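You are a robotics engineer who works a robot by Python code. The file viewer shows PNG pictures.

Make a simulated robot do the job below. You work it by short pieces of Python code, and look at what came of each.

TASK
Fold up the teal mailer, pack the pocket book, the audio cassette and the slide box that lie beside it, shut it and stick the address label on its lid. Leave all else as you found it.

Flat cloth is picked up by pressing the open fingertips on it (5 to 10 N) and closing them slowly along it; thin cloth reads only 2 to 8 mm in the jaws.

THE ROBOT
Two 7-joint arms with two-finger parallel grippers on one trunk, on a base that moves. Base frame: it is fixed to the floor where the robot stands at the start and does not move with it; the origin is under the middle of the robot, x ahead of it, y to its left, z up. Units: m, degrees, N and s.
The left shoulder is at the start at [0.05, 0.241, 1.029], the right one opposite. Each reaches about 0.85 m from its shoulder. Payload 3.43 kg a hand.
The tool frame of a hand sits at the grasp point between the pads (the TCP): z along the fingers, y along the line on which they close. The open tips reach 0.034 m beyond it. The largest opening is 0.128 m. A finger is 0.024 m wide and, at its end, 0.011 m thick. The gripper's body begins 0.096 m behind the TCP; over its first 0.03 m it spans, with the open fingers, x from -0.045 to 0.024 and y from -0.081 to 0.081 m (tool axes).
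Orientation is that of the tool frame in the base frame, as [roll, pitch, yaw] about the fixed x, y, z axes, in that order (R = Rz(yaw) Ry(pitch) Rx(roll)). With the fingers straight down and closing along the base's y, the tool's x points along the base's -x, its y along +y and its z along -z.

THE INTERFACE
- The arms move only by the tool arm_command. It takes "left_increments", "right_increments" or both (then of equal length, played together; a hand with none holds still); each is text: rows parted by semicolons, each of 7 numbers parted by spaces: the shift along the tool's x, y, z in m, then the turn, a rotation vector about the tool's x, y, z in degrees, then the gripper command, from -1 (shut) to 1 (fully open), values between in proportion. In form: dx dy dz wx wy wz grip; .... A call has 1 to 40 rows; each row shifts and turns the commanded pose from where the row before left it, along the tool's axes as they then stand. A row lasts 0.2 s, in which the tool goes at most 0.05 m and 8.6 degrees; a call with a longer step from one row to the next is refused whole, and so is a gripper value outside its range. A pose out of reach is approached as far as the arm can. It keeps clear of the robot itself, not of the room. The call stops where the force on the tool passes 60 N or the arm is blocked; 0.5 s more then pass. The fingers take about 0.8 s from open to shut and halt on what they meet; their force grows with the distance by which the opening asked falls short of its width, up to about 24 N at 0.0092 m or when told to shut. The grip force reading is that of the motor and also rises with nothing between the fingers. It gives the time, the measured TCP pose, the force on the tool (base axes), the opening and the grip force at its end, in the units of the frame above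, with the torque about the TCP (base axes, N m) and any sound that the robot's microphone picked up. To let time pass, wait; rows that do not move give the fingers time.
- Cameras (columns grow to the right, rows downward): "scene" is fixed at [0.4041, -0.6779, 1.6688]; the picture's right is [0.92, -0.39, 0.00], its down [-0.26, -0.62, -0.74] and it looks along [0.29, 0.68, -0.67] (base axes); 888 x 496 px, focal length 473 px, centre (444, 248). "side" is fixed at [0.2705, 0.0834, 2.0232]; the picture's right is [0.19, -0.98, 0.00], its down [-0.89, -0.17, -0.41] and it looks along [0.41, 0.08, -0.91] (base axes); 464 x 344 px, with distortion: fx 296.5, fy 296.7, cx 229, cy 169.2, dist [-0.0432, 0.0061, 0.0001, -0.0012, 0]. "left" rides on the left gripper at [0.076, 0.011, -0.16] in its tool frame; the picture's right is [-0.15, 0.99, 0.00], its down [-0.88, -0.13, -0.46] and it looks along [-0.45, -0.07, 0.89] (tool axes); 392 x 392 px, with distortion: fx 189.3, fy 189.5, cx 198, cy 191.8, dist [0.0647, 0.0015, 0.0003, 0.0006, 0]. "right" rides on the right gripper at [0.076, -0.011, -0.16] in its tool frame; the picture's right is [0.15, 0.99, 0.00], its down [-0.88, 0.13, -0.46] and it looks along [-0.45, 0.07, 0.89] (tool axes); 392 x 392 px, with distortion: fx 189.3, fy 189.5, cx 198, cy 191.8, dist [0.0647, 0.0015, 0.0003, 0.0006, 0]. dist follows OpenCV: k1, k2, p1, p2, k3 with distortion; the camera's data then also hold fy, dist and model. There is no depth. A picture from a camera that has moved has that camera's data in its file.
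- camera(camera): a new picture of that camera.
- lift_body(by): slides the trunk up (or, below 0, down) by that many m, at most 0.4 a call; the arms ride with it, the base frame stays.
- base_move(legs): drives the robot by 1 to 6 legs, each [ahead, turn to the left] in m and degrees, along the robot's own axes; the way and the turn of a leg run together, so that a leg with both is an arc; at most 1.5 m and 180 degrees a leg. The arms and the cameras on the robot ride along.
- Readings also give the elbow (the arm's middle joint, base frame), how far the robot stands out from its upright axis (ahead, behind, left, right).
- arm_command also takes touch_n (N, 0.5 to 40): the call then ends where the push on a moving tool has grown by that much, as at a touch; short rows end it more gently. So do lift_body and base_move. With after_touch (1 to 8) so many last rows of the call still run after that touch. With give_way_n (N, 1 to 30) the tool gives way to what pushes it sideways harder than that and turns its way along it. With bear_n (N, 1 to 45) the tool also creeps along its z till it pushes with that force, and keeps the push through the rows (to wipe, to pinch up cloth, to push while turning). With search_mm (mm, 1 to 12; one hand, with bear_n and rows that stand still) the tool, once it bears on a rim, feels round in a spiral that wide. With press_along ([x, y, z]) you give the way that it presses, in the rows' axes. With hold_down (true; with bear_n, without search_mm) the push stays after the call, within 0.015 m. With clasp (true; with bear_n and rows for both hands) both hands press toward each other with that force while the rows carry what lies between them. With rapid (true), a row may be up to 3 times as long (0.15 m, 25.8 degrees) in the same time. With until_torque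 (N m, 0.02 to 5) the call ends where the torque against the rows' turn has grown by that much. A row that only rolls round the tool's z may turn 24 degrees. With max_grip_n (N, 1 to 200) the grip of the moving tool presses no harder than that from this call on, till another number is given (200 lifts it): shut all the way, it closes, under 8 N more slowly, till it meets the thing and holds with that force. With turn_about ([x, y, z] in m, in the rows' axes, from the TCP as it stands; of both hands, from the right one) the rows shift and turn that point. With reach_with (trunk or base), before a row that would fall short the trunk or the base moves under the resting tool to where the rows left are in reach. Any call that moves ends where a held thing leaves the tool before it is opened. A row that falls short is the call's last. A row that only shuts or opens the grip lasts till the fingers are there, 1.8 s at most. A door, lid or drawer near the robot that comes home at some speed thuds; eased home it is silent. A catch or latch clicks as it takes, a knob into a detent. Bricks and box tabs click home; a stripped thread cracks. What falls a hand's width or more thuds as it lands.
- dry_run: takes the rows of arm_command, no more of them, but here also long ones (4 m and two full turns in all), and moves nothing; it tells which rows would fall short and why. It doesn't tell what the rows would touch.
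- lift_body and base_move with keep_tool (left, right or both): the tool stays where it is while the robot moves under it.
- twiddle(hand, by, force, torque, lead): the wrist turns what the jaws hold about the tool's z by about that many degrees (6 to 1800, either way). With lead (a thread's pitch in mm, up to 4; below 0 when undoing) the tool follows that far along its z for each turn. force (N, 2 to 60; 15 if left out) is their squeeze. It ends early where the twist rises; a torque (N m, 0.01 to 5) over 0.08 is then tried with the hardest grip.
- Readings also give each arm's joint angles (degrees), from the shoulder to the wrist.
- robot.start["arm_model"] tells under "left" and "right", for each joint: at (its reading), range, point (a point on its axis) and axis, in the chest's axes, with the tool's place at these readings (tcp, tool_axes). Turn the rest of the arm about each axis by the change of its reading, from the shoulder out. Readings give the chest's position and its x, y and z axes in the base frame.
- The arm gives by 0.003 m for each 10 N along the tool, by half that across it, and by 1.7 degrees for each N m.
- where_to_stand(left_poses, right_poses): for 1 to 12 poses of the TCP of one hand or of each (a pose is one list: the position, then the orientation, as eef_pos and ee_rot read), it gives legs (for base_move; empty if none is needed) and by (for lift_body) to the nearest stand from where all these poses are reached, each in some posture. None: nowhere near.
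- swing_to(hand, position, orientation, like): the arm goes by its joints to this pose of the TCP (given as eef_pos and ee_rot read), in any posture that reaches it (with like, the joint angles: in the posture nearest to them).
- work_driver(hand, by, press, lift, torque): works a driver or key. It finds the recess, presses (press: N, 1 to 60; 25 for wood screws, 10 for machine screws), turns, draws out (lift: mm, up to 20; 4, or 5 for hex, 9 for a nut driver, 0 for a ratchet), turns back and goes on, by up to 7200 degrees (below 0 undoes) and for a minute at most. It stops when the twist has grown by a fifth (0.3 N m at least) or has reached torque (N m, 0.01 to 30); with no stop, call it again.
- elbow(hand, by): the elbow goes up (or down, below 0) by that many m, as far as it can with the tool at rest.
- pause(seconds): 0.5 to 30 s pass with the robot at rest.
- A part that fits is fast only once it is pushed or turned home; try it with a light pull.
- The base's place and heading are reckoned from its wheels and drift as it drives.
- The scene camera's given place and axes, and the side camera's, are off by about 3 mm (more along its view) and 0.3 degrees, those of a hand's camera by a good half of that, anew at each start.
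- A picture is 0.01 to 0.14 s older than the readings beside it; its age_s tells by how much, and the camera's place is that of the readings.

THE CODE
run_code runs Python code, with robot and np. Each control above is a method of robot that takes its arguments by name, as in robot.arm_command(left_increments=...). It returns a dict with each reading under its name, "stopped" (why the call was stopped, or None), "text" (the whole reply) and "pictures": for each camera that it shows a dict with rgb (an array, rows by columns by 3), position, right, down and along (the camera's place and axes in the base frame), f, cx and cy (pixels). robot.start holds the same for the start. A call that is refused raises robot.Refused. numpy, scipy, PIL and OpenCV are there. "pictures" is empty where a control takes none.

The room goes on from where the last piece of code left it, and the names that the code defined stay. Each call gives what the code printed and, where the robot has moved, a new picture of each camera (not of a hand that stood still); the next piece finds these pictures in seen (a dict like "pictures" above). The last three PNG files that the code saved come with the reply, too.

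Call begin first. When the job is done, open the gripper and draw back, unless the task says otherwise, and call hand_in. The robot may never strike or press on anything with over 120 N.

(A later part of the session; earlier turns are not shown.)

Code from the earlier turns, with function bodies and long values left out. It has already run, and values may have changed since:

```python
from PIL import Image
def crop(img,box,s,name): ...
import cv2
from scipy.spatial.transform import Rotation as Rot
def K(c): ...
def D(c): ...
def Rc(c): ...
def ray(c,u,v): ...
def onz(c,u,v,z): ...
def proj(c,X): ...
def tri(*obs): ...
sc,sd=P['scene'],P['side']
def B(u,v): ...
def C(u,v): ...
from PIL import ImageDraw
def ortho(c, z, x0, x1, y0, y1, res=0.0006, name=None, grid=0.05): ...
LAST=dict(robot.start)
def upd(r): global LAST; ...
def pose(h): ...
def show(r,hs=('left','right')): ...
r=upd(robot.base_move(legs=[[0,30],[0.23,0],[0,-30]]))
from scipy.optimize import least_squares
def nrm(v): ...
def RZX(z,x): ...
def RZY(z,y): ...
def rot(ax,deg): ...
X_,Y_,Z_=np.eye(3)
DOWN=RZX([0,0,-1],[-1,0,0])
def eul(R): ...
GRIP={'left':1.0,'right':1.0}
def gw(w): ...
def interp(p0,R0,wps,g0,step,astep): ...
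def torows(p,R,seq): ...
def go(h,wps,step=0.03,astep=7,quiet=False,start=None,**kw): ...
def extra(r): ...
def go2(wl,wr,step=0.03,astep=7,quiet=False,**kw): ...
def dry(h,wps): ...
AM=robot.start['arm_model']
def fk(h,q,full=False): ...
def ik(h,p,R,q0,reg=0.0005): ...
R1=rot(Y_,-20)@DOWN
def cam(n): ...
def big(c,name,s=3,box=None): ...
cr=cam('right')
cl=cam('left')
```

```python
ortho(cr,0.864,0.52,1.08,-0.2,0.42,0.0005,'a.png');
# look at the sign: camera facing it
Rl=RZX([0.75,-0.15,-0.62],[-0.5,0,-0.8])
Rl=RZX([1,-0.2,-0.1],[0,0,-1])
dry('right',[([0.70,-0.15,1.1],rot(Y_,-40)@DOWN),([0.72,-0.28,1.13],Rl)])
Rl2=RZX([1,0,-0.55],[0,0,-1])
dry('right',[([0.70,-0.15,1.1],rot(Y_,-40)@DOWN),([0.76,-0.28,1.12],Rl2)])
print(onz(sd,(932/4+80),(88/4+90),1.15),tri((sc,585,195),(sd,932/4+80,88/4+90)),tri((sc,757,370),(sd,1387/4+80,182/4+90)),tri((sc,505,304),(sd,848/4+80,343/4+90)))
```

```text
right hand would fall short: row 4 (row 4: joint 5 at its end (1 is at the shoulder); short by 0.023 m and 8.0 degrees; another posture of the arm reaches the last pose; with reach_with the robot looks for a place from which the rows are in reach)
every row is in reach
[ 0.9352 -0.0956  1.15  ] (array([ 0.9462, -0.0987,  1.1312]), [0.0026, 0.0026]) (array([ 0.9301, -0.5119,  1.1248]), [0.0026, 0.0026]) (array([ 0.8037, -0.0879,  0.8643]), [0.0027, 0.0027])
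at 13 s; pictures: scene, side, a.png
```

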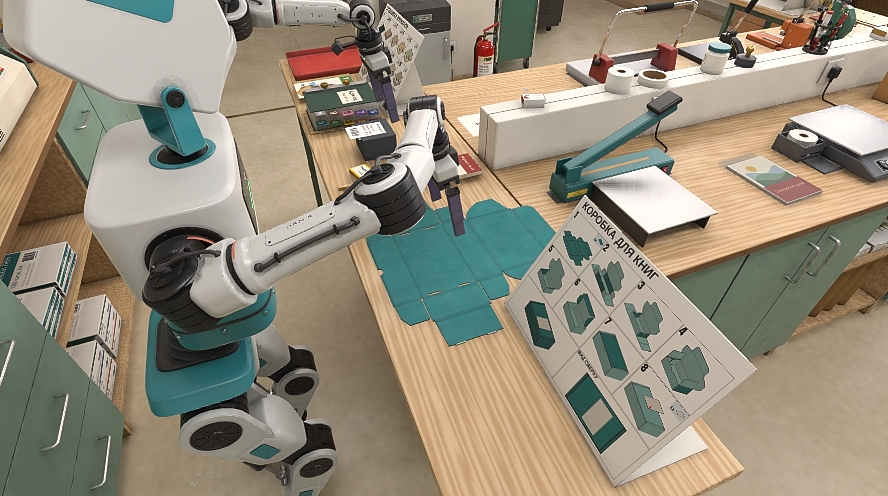

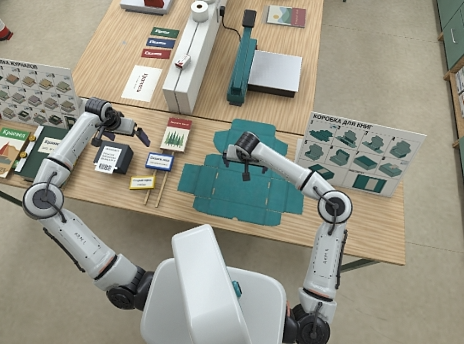

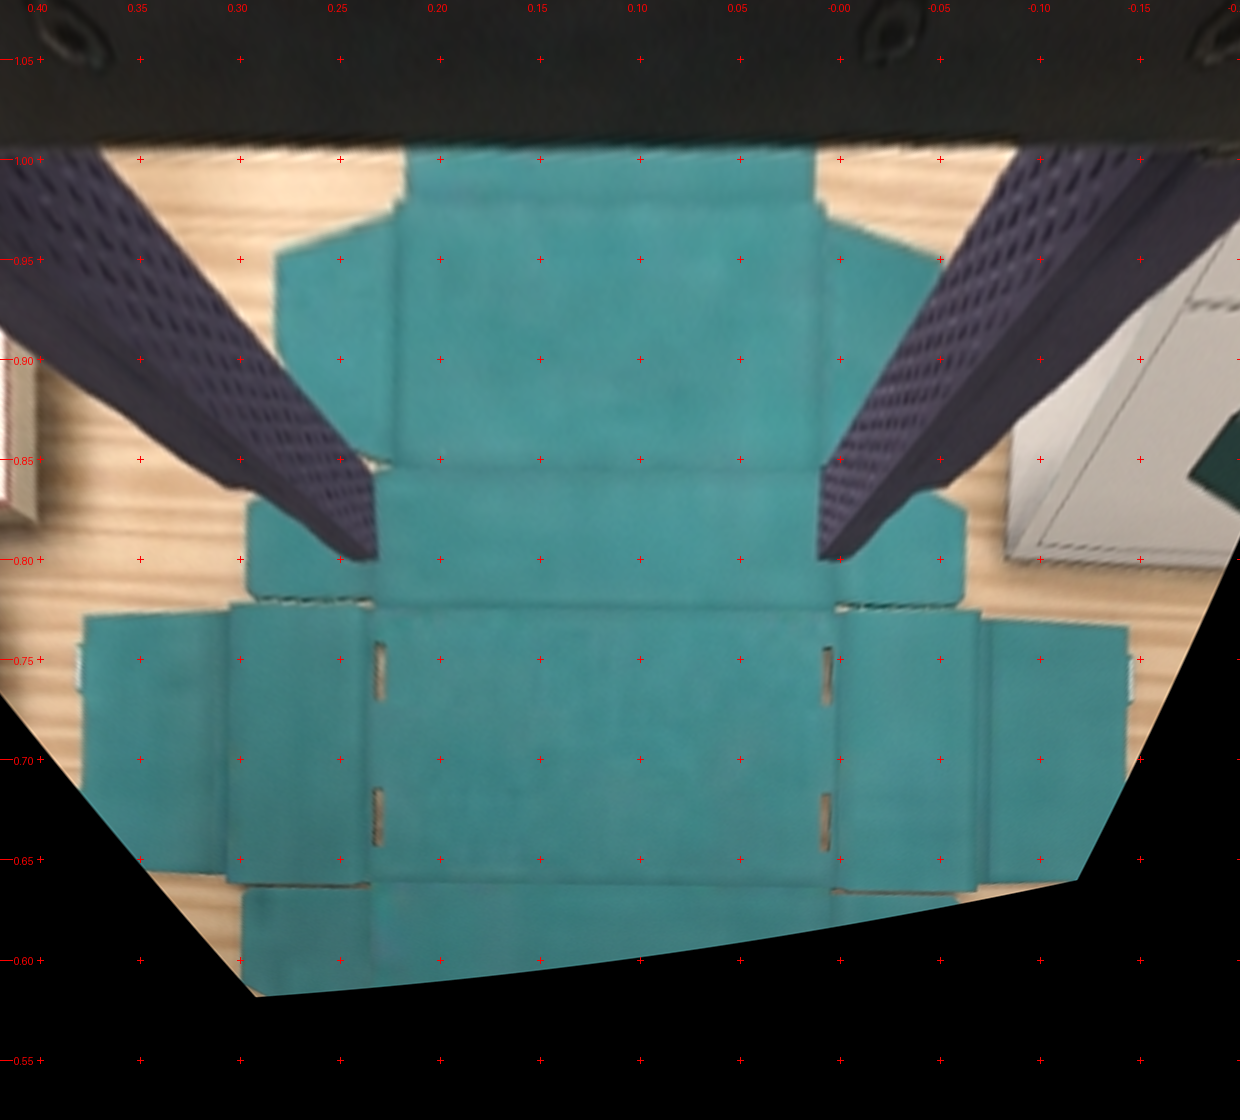

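```python
Rl2=RZX([1,0,-0.55],[0,0,-1])
go('right',[([0.70,-0.15,1.1],rot(Y_,-40)@DOWN),([0.80,-0.29,1.09],Rl2)],step=0.04)
cs=cam('right'); big(cs,'a.png',4,(20,0,380,260))
```

```text
right [0.8039, -0.2874, 1.0898] [179.6, 61.1, 180.0] F [-0.5, 0.5, 0.2] T [-0.01, 0.01, 0.0] w 0.1282 ff 0.1 q [113.7, 77.8, -111.4, 109.5, -127.1, 40.8, -129.6]
  > right joints allow a turn about the tool's z of: [300.0, -50.0]
at 15 s; pictures: scene, right, side, a.png
```

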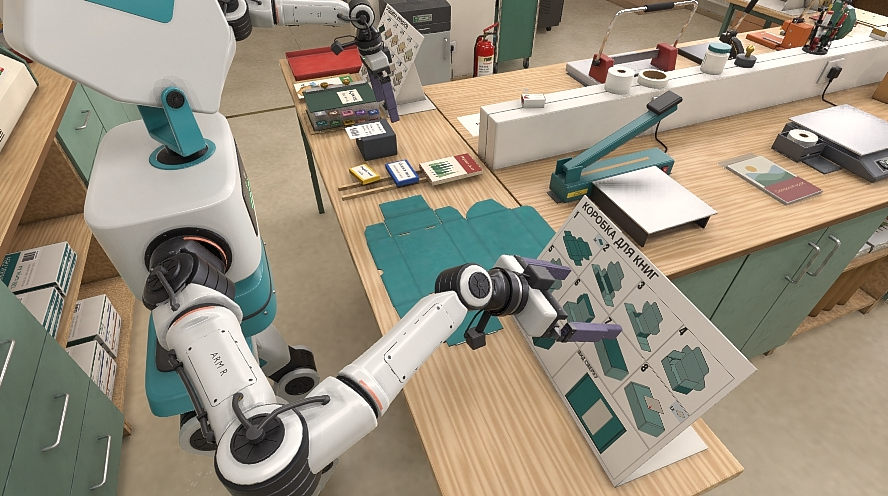

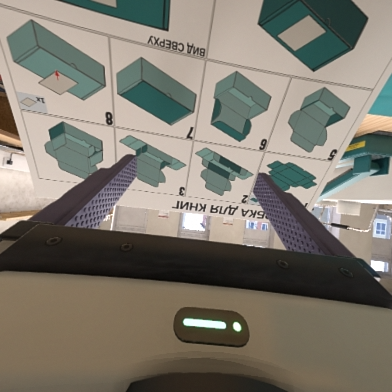

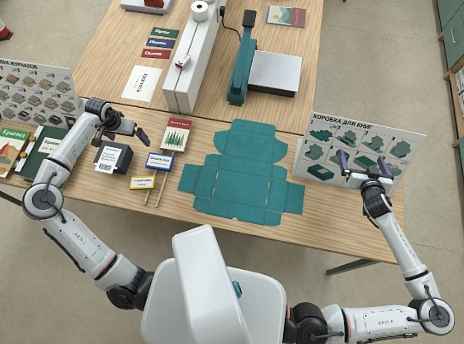

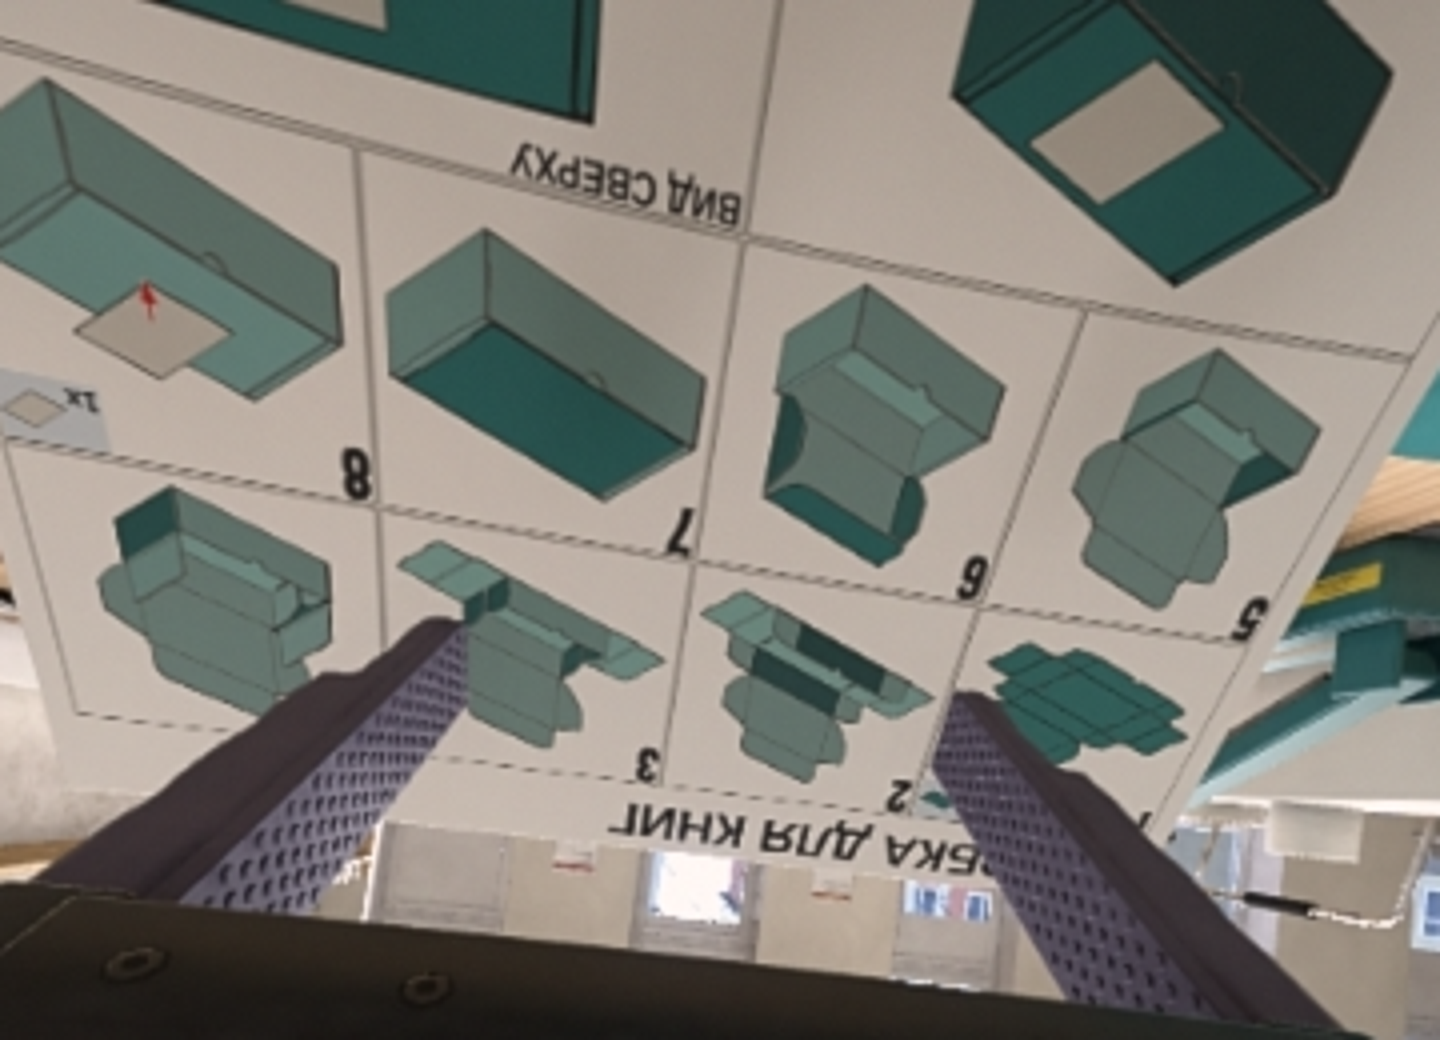

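```python
NAT=RZX([0,0,-1],[1,0,0])
go('right',[([0.68,-0.15,1.14],rot(Y_,-20)@DOWN,-1),([0.62,-0.12,1.10],rot(Z_,-90)@DOWN),([0.62,-0.12,1.08],NAT)],step=0.04,astep=8)
for q0 in ([60,40,-60,80,-60,70,30],[80,30,-80,80,-70,80,60]):
    print(ik('left',np.array([0.62,0.40,1.12]),NAT,q0))
```

```text
right [0.6167, -0.1203, 1.0781] [180.0, 0.1, -0.4] F [0.3, 0.0, -0.6] T [-0.02, 0.0, -0.02] w 0.0 ff 16.3 q [137.1, 46.0, -124.4, 107.5, -59.7, 84.2, 50.1]
  > right joints allow a turn about the tool's z of: [130.0, -230.0]
(array([102.4189,  55.6645, -72.4629, 103.4715, -75.5614, 115.    ,  52.4806]), np.float64(1.0171277900065099e-06), np.float64(0.001874349030608828))
(array([103.8152,  55.8979, -74.29  , 103.4713, -75.0196, 114.1841,  52.2462]), np.float64(7.225441118050694e-07), np.float64(0.0005535639471237366))
at 22 s; pictures: scene, right, side
```

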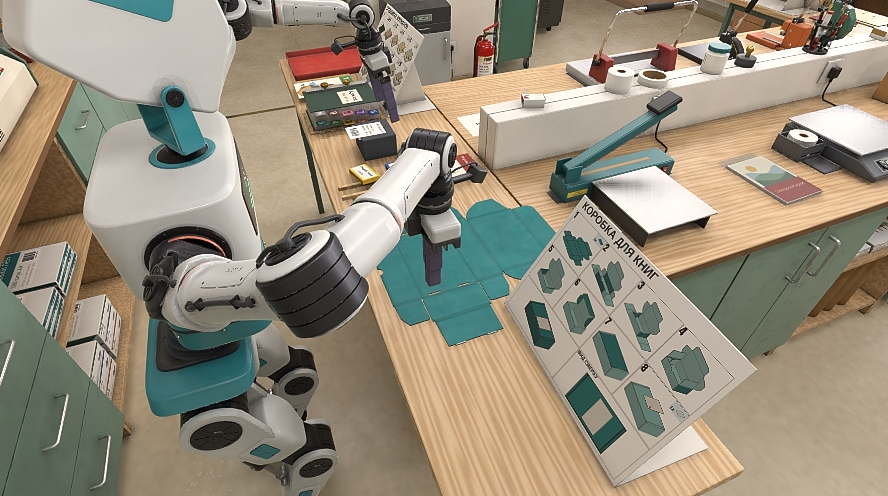

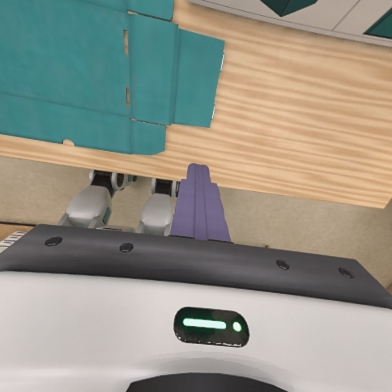

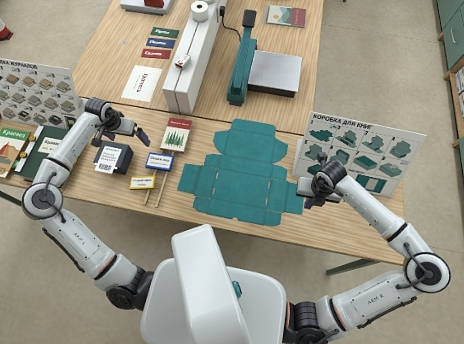

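```python
go('left',[([0.66,0.48,1.17],None,-1)],step=0.04,quiet=True)
try:
    r=upd(robot.swing_to(hand='left',position=[0.62,0.40,1.15],orientation=eul(NAT),like=[130,50,-115,105,-62,90,52])); show(r,('left',)); extra(r)
except robot.Refused as e: print(e)
def touch(h,d,dist,n=3,step=0.003,**kw):
    p,R=pose(h); return go(h,[(p+nrm(d)*dist,R)],step=step,touch_n=n,**kw)
go('right',[([0.60,-0.12,0.92],NAT)],quiet=True)
r=touch('right',-Z_,0.04,3,0.002); print(r['text'])
```

```text
left [0.6209, 0.4003, 1.1501] [179.9, 0.1, -0.1] F [0.1, -0.4, -0.5] T [0.02, 0.01, -0.01] w 0.0 ff 18.7 q [133.5, 53.4, -108.6, 99.5, -62.1, 102.7, 45.4]
right [0.6027, -0.1197, 0.8938] [179.9, 0.2, -0.2] F [0.6, 0.3, 0.4] T [0.06, 0.01, 0.02] w 0.0 ff 16.4 q [110.4, 50.2, -124.0, 116.3, -85.8, 68.5, 61.3]
STOPPED stopped in row 16 (right hand): the force on the tool changed by as much as was asked; the commanded pose now lies on the row's line, as far along as the tool got
  > right joints allow a turn about the tool's z of: [110.0, -230.0]
  > stopped in row 16 (right hand): the force on the tool changed by as much as was asked; the commanded pose now lies on the row's line, as far along as the tool got
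time: 33.5
left_eef_pos: [0.6207, 0.4004, 1.1499]
left_ee_rot: [179.8, 0.1, -0.2]
left_force: [-0.3, -0.3, -0.5]
left_torque: [-0.04, 0.01, 0.01]
left_gripper_width: 0.0
left_finger_force: 19.3
left_joint angles: [133.5, 53.3, -108.5, 99.4, -62.0, 102.9, 45.2]
left_elbow: [0.4034, 0.5976, 1.3082]
right_eef_pos: [0.6027, -0.1197, 0.8938]
right_ee_rot: [179.9, 0.2, -0.2]
right_force: [0.6, 0.3, 0.4]
right_torque: [0.06, 0.01, 0.02]
right_gripper_width: 0.0
right_finger_force: 16.4
right_joint angles: [110.4, 50.2, -124.0, 116.3, -85.8, 68.5, 61.3]
right_elbow: [0.4494, -0.3536, 1.2404]
right joints allow a turn about the tool's z of: [110.0, -230.0]
trunk travel left (down, up): [-0.348, 0.053]
robot x, y, heading: [0.1998, 0.1177, -0.4]
stands out: [0.518, 0.28, 0.548, 0.54]
chest position: [0.2019, 0.1177, 1.1768]
chest axes: [[1.0, -0.0061, 0.0], [0.0061, 1.0, 0.0], [0.0, 0.0, 1.0]]
stopped in row 16 (right hand): the force on the tool changed by as much as was asked; the commanded pose now lies on the row's line, as far along as the tool got
at 33 s; pictures: scene, right, left, side
```

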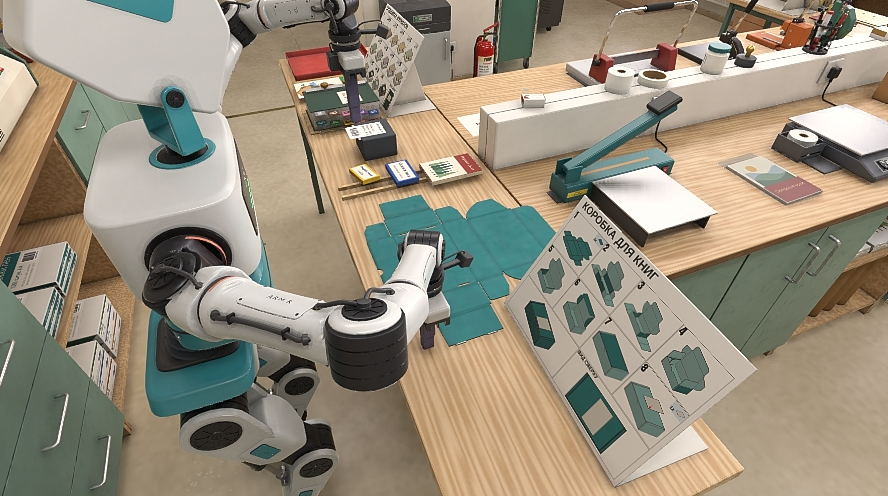

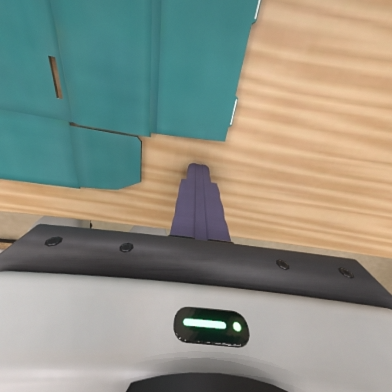

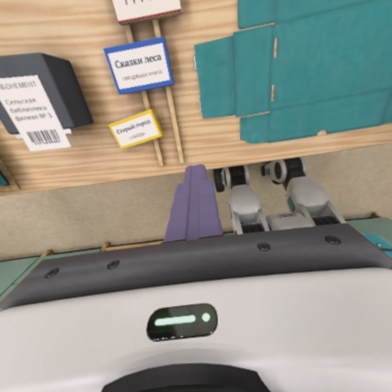

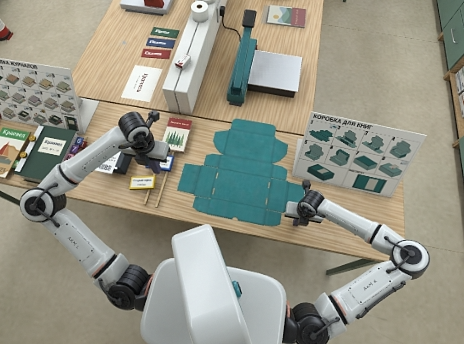

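```python
CMD={h:pose(h) for h in('left','right')}
def sync(h=None,wait=0.6):
    if wait: upd(robot.pause(seconds=wait))
    for k in ([h] if h else ['left','right']): CMD[k]=pose(k)
def _after(h,r,seq,idx,kw):
    GRIP[h]=seq[idx][2]
    if r['stopped'] or 'bear_n' in kw or 'give_way_n' in kw or 'short' in r['text']: CMD[h]=pose(h)
    else: CMD[h]=(seq[idx][0],seq[idx][1])
def go(h,wps,step=0.03,astep=7,quiet=False,hold=0,**kw):
    p,R=CMD[h]; seq=interp(p,R,wps,GRIP[h],step,astep); seq+=[seq[-1]]*hold; rows=torows(p,R,seq)
    for i in range(0,len(rows),40):
        r=upd(robot.arm_command(**{h+'_increments':'; '.join(rows[i:i+40])},**kw)); _after(h,r,seq,min(i+39,len(seq)-1),kw)
        if r['stopped']: break
    if not quiet or r['stopped'] or 'short' in r['text']: show(r,(h,))
    extra(r)
    return r
def go2(wl,wr,step=0.03,astep=7,quiet=False,hold=0,**kw):
    S={}
    for h,w in(('left',wl),('right',wr)): S[h]=interp(*CMD[h],w,GRIP[h],step,astep)
    n=max(len(s) for s in S.values())+hold
    for h in S: S[h]+= [S[h][-1]]*(n-len(S[h]))
    rows={h:torows(*CMD[h],S[h]) for h in S}
    for i in range(0,n,40):
        r=upd(robot.arm_command(**{h+'_increments':'; '.join(rows[h][i:i+40]) for h in S},**kw))
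        for h in S: _after(h,r,S[h],min(i+39,n-1),kw)
        if r['stopped']: break
    if not quiet or r['stopped'] or 'short' in r['text']: show(r)
    extra(r)
    return r
def extra(r):
    for l in r['text'].split('\n'):
        if not l.startswith(('time','left_','right_','trunk travel','robot x','stands out','chest ','left joints','right joints','stopped in')): print('  >',l)
def dry(h,wps):
    p,R=CMD[h]; seq=interp(p,R,wps,GRIP[h],0.1,25); rows=torows(p,R,seq)
    r=robot.dry_run(**{h+'_increments':'; '.join(rows)}); print('DRY',h,len(rows),r['text']); return r
def rel(h,d,**kw):
    p,R=CMD[h]; return go(h,[(p+np.array(d,float),R)],**kw)
def touch(h,d,dist,n=3,step=0.003,**kw): return rel(h,nrm(d)*dist,step=step,touch_n=n,**kw)
def F(h): return np.array(LAST[h+'_force'])
def probe(h,n=4,dz=0.001):
    for i in range(n):
        rel(h,[0,0,-dz],quiet=True,hold=3); print(CMD[h][0],pose(h)[0],F(h))
probe('right')
rel('right',[0,0,0.02],quiet=True); sync('right')
go('right',[([0.70,-0.035,0.91],NAT),([0.70,-0.035,0.898],NAT)],hold=2)
probe('right',6)
rel('right',[0,0,0.02],quiet=True)
```

```text
[ 0.6027 -0.1197  0.8928] [ 0.6027 -0.1197  0.8937] [ 0.2 -0.6  3.1]
[ 0.6027 -0.1197  0.8918] [ 0.6026 -0.1197  0.8937] [-1.5 -1.1  5.6]
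[ 0.6027 -0.1197  0.8908] [ 0.6026 -0.1197  0.8937] [-1.4 -1.5  9.6]
[ 0.6027 -0.1197  0.8898] [ 0.6026 -0.1197  0.8937] [-2.2 -1.6 10.6]
right [0.6992, -0.0363, 0.899] [-179.9, -0.3, -0.2] F [-0.3, 0.1, 0.4] T [0.01, 0.0, -0.01] w 0.0 ff 16.7 q [103.2, 28.9, -117.0, 90.4, -78.0, 69.6, 56.4]
[ 0.7   -0.035  0.897] [ 0.6984 -0.0361  0.8974] [ 0.1 -0.1  1.1]
[ 0.7   -0.035  0.896] [ 0.6993 -0.0353  0.8957] [-1.5 -2.   1.9]
[ 0.7   -0.035  0.895] [ 0.6993 -0.0353  0.8956] [-1.4 -0.8  5.8]
[ 0.7   -0.035  0.894] [ 0.6993 -0.0353  0.8956] [-0.5 -2.   6.5]
[ 0.7   -0.035  0.893] [ 0.6993 -0.0353  0.8956] [-1.3 -1.5  7.7]
[ 0.7   -0.035  0.892] [ 0.6993 -0.0353  0.8956] [-1.2 -1.1 10. ]
at 46 s; pictures: scene, right, side
```

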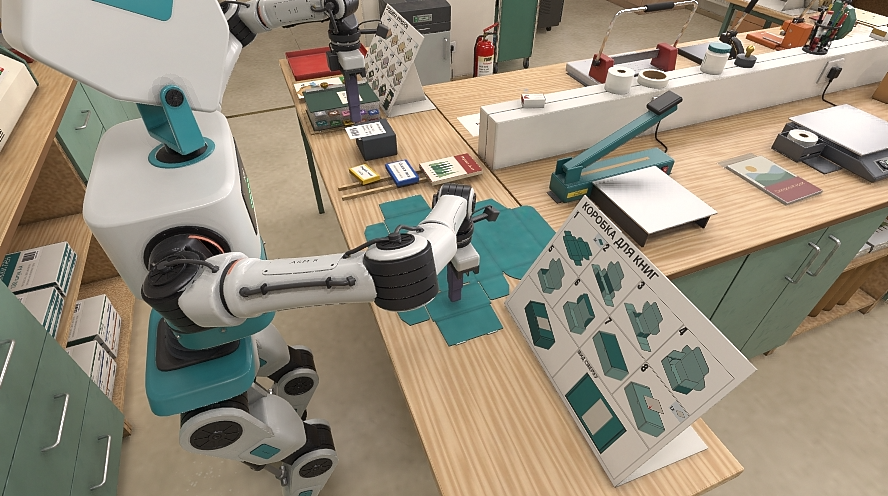

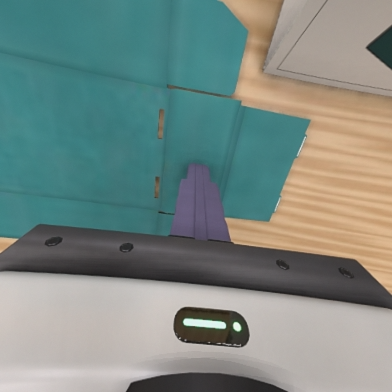

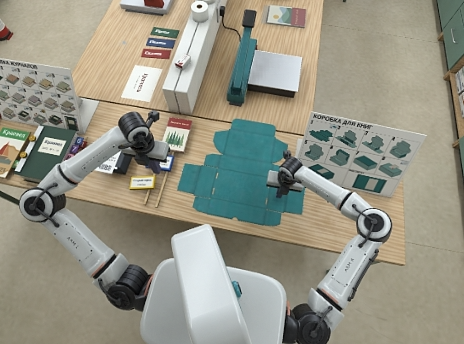

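```python
ZT=0.8597; TH=0.0018
c=cam('right'); p,R=pose('right')
# rectify on the plane x_tool=0.012
ys=np.arange(-0.05,0.05,0.0002); zs=np.arange(0.05,-0.11,-0.0002)
Yg,Zg=np.meshgrid(ys,zs); W=p+np.stack([np.full_like(Yg,0.012),Yg,Zg],-1)@R.T
uv=proj(c,W).astype(np.float32); I=Image.fromarray(cv2.remap(c['rgb'],uv[...,0],uv[...,1],cv2.INTER_CUBIC)); d=ImageDraw.Draw(I)
for z in np.arange(-0.1,0.05,0.01):
    d.text((2,(0.05-z)/0.0002-5),f'{z:.2f}',fill=(255,0,0))
    for y in np.arange(-0.04,0.041,0.01): d.ellipse([(y+0.05)/0.0002-1,(0.05-z)/0.0002-1,(y+0.05)/0.0002+1,(0.05-z)/0.0002+1],fill=(255,0,0))
I.save('a.png')
go('right',[([0.66,0.0,0.95],NAT)],quiet=True)
Rv=RZX([0.1,-1,-0.9],[0,-1,1])
go('left',[([0.62,0.30,1.08],NAT),([0.65,0.17,0.95],Rv)],hold=2)
big(cam('left'),'b.png',3)
```

```text
left [0.6497, 0.1692, 0.9512] [-175.9, -48.1, -90.1] F [-0.1, -0.8, 1.0] T [-0.01, -0.04, -0.01] w 0.0 ff 18.9 q [85.3, 51.4, -96.9, 109.3, -66.0, 39.9, -45.6]
at 52 s; pictures: scene, right, left, side, a.png, b.png
```

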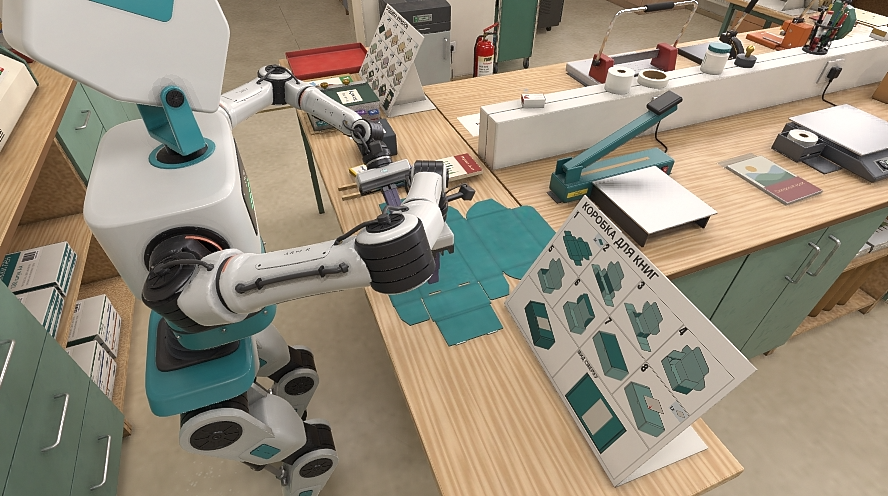

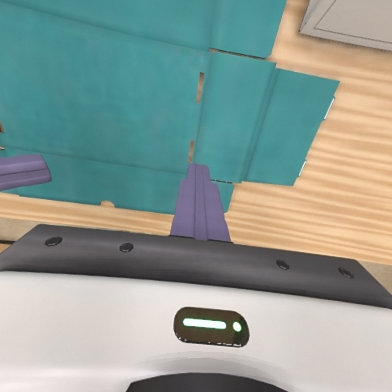

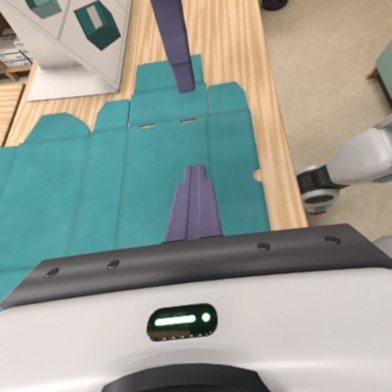

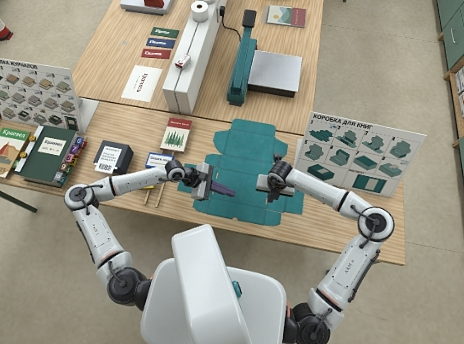

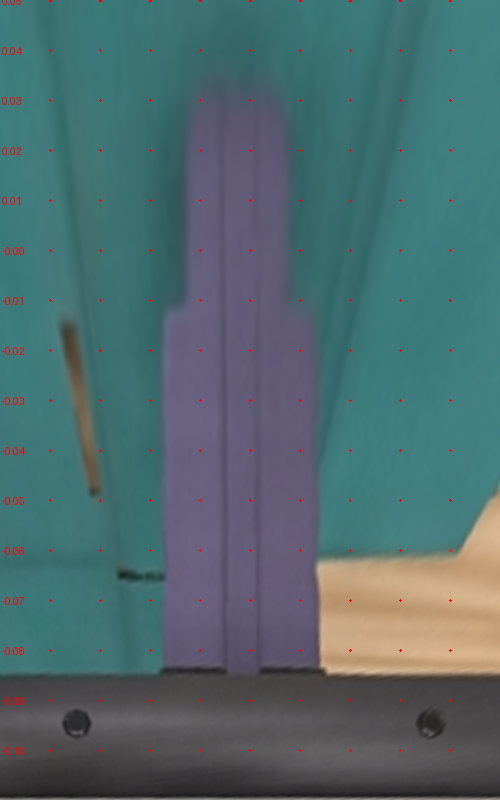

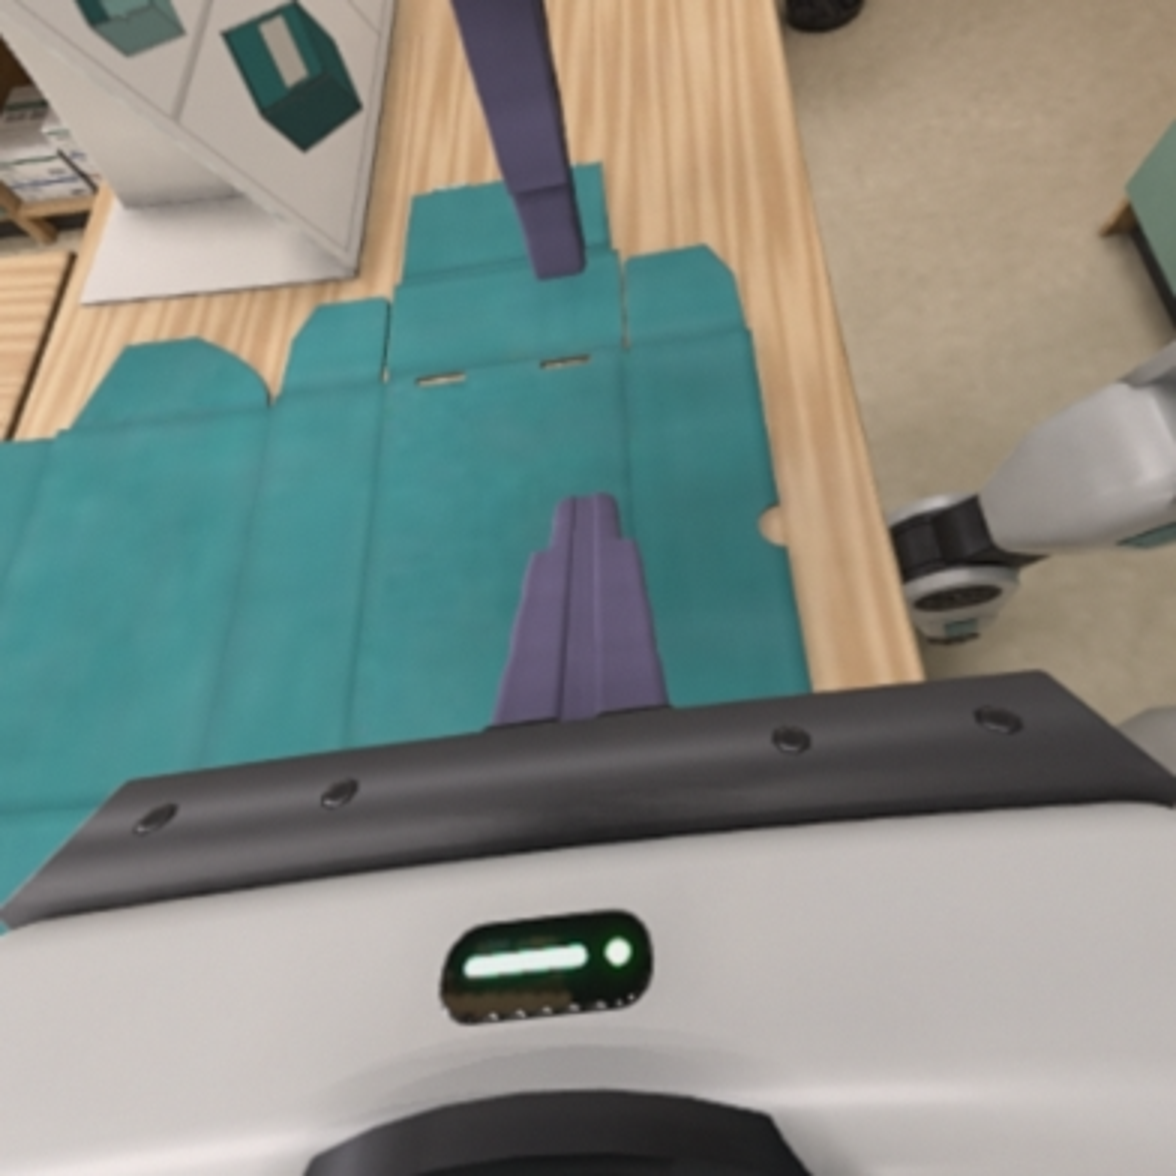

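```python
go('left',[([0.62,0.36,1.06],NAT)],quiet=True)
go('right',[([0.72,0.118,0.93],NAT,1),([0.72,0.118,0.90],NAT)],quiet=True,hold=2)
go('right',[([0.72,0.118,0.8925],NAT)],step=0.002,hold=3)
go('right',[([0.69,0.118,0.8925],NAT)],step=0.005,hold=3)
ortho(cam('scene'),ZT+TH,0.42,1.1,-0.25,0.55,0.0008,'a.png');
```

```text
right [0.7219, 0.1174, 0.8966] [180.0, -0.3, 0.1] F [0.8, -0.6, 6.4] T [0.03, 0.03, 0.03] w 0.1273 ff 0.2 q [98.1, 2.7, -112.2, 66.8, -73.7, 73.4, 59.8]
right [0.6941, 0.1193, 0.8979] [-180.0, -0.6, 0.1] F [3.6, 0.3, 8.8] T [-0.15, -0.07, 0.07] w 0.1274 ff 0.1 q [100.3, 4.8, -113.6, 75.7, -74.0, 70.8, 65.6]
at 60 s; pictures: scene, right, left, side, a.png
```

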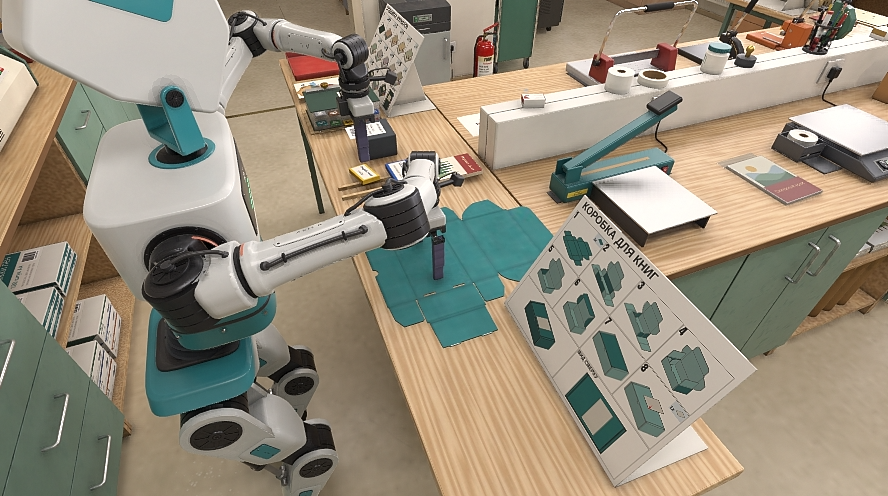

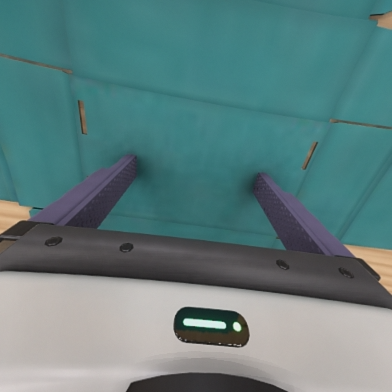

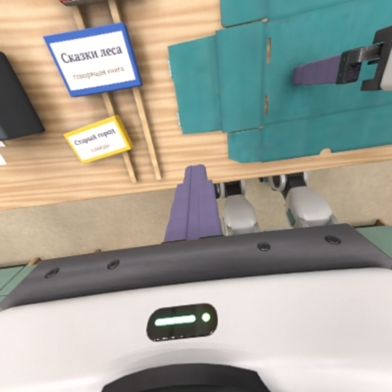

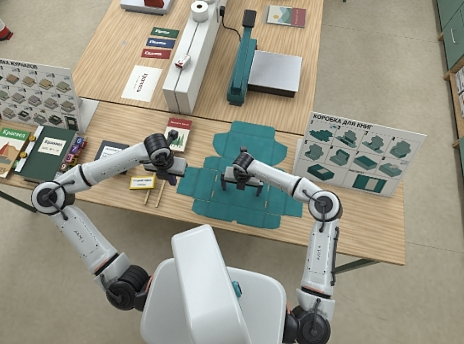

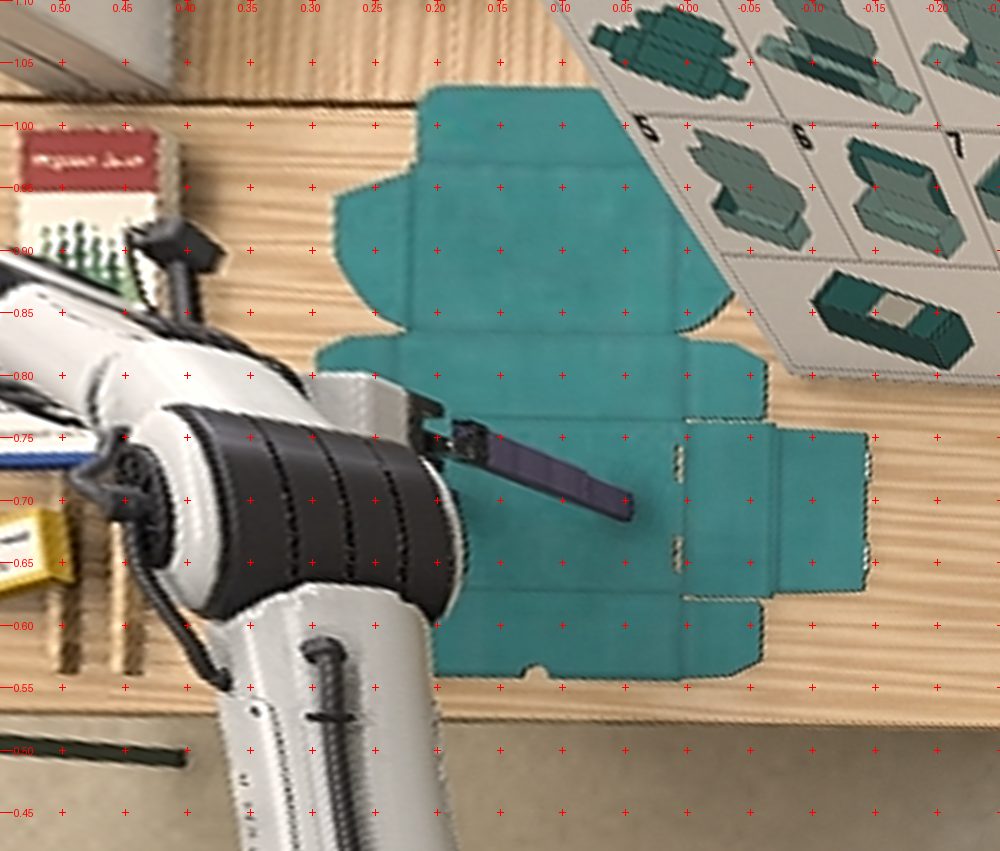

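```python
rel('right',[0,0,0.015],quiet=True)
go('right',[([0.745,0.118,0.905],NAT)],quiet=True,hold=1)
go('right',[([0.745,0.118,0.893],NAT)],step=0.003,hold=3)
go('right',[([0.675,0.118,0.893],NAT)],step=0.003,hold=3)
ortho(cam('scene'),ZT+TH,0.42,1.1,-0.25,0.55,0.0008,'a.png');
```

```text
right [0.7452, 0.1183, 0.8963] [-179.9, -0.2, 0.0] F [-0.4, -0.3, 5.6] T [-0.12, 0.04, -0.08] w 0.1276 ff 0.0 q [96.5, -0.2, -112.2, 58.1, -72.3, 74.9, 54.2]
right [0.6773, 0.1194, 0.8965] [-180.0, -0.3, 0.0] F [3.6, -0.9, 10.1] T [-0.13, -0.07, 0.05] w 0.1276 ff 0.0 q [100.9, 6.1, -113.3, 80.3, -75.1, 70.5, 69.0]
at 69 s; pictures: scene, right, side, a.png
```

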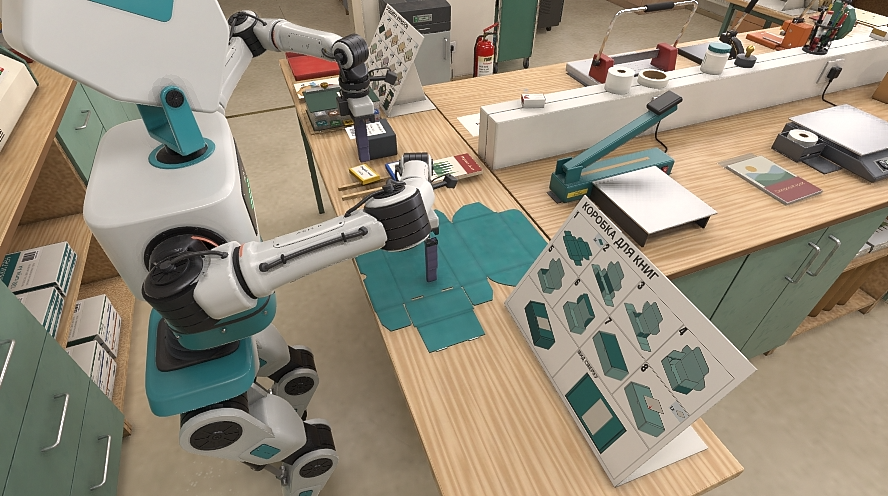

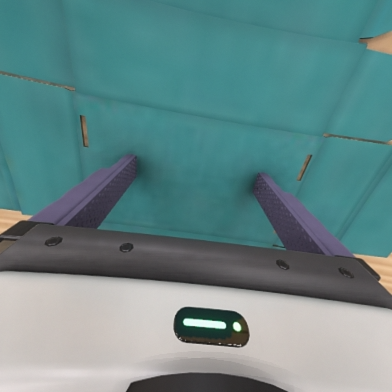

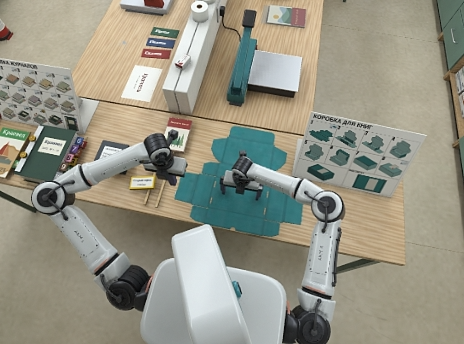

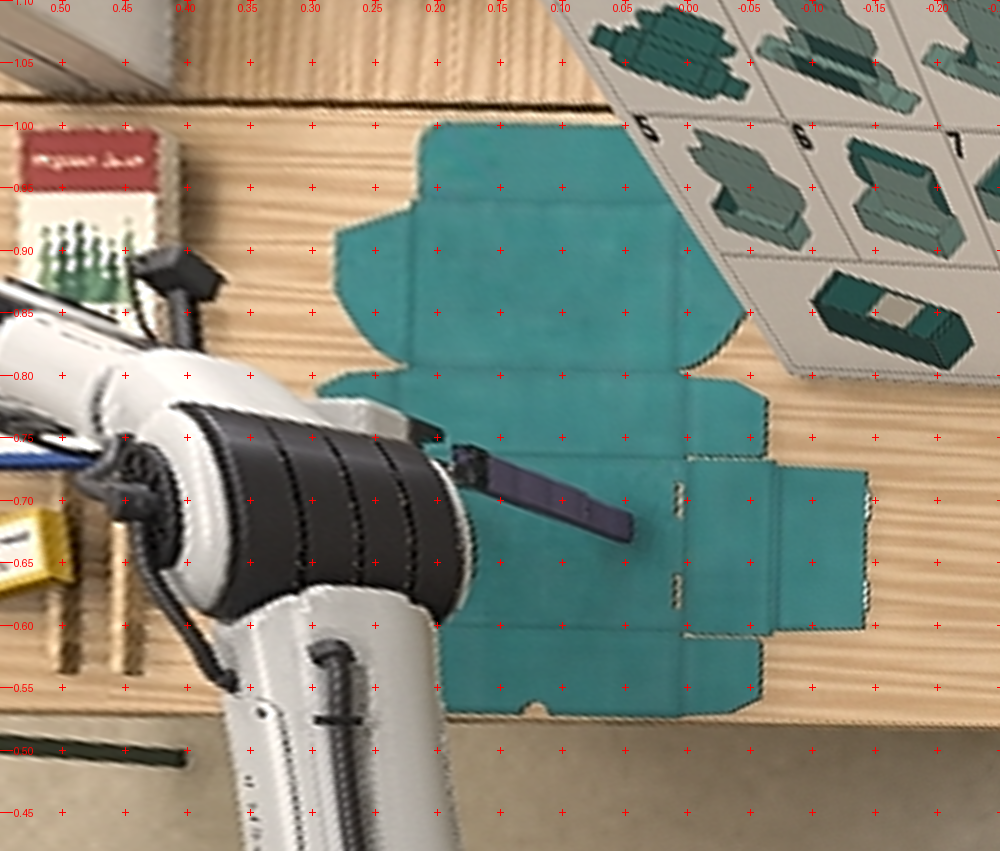

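```python
rel('right',[0,0,0.015],quiet=True)
go('right',[([0.715,0.118,0.905],NAT)],quiet=True,hold=1)
go('right',[([0.715,0.118,0.893],NAT)],step=0.003,hold=3)
go('right',[([0.63,0.118,0.893],NAT)],step=0.005,hold=3)
rel('right',[0,0,0.02],quiet=True)
go('right',[([0.60,0.10,1.03],rot(Y_,-8)@NAT)],quiet=True,hold=2)
cr=cam('right');ortho(cr,ZT+TH,0.42,1.0,-0.2,0.42,0.0005,'a.png');
```

```text
right [0.7166, 0.1185, 0.8976] [180.0, -0.1, 0.1] F [-0.9, 0.4, 8.9] T [-0.14, 0.06, -0.03] w 0.1281 ff 0.6 q [98.2, 3.1, -112.3, 68.3, -73.8, 73.1, 60.8]
right [0.6305, 0.1188, 0.898] [180.0, -0.2, 0.2] F [3.0, 0.2, 6.9] T [-0.12, -0.05, 0.05] w 0.1276 ff 0.1 q [103.8, 7.9, -114.5, 91.8, -76.2, 67.6, 77.8]
at 78 s; pictures: scene, right, side, a.png
```

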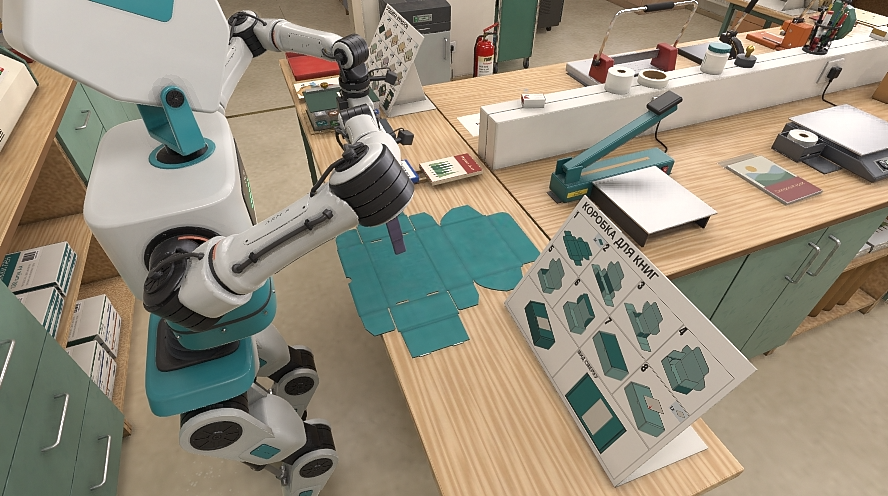

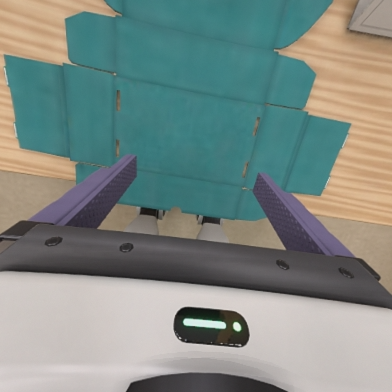

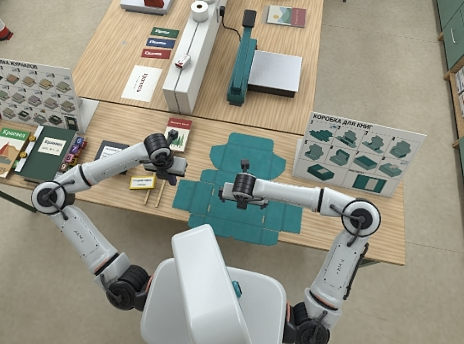

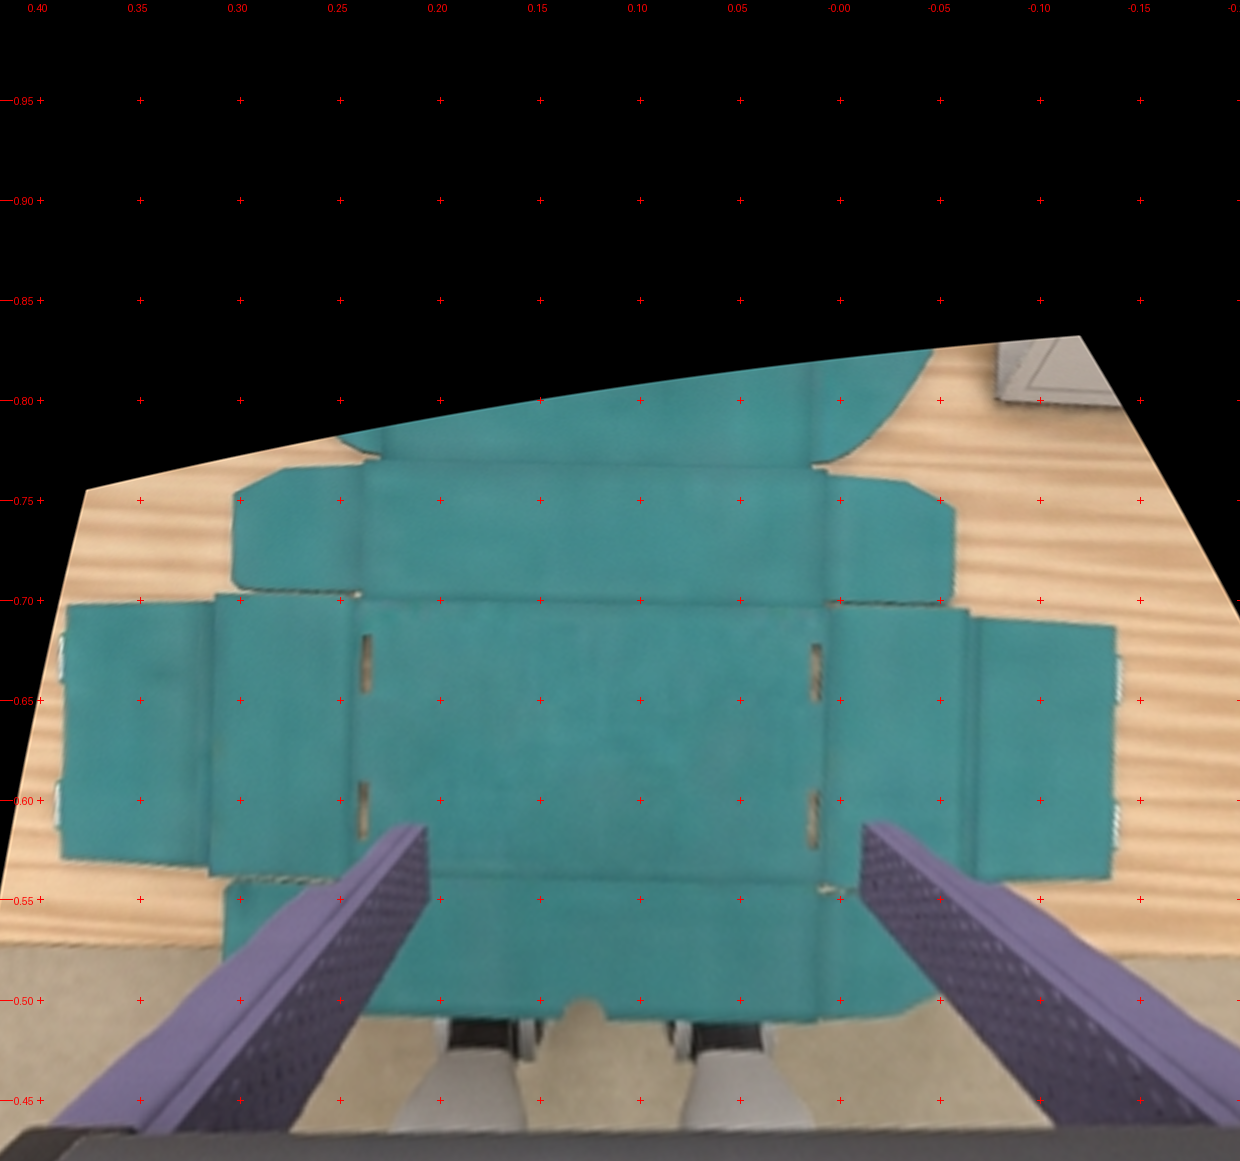

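```python
import time,datetime; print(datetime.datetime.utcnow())
def snap(h):
    c=dict(cam(h)); upd(robot.pause(seconds=0.5)); c['tp'],c['tR']=pose(h); return c
VIEWS={'left':[],'right':[]}
go('left',[([0.60,0.50,1.08],NAT,1)],quiet=True)
for p,R in [([0.60,0.10,1.03],rot(Y_,-8)@NAT),([0.66,0.0,0.97],rot(Z_,60)@NAT),([0.70,0.05,0.96],rot(Z_,130)@NAT),([0.62,-0.02,0.98],rot(Z_,-50)@NAT),([0.60,-0.05,0.94],rot(Y_,-25)@NAT)]:
    go('right',[(p,R)],quiet=True,hold=3,astep=8); VIEWS['right'].append(snap('right'))
go('right',[([0.58,-0.2,1.03],NAT)],quiet=True)
for p,R in [([0.60,0.25,1.03],rot(Y_,-8)@NAT),([0.66,0.28,0.99],rot(Z_,-60)@NAT),([0.70,0.22,0.96],rot(Z_,-130)@NAT),([0.62,0.26,0.98],rot(Z_,50)@NAT),([0.60,0.27,0.94],rot(Y_,-25)@NAT)]:
    go('left',[(p,R)],quiet=True,hold=3,astep=8); VIEWS['left'].append(snap('left'))
ims=[np.hstack([np.array(ortho(c,ZT+TH,0.47,0.9,-0.2,0.45,0.0016,grid=0)) for c in VIEWS[h]]) for h in VIEWS]
Image.fromarray(np.vstack(ims)).save('a.png')
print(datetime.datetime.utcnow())
```

```text
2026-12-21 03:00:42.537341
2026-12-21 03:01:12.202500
at 114 s; pictures: scene, right, left, side
```

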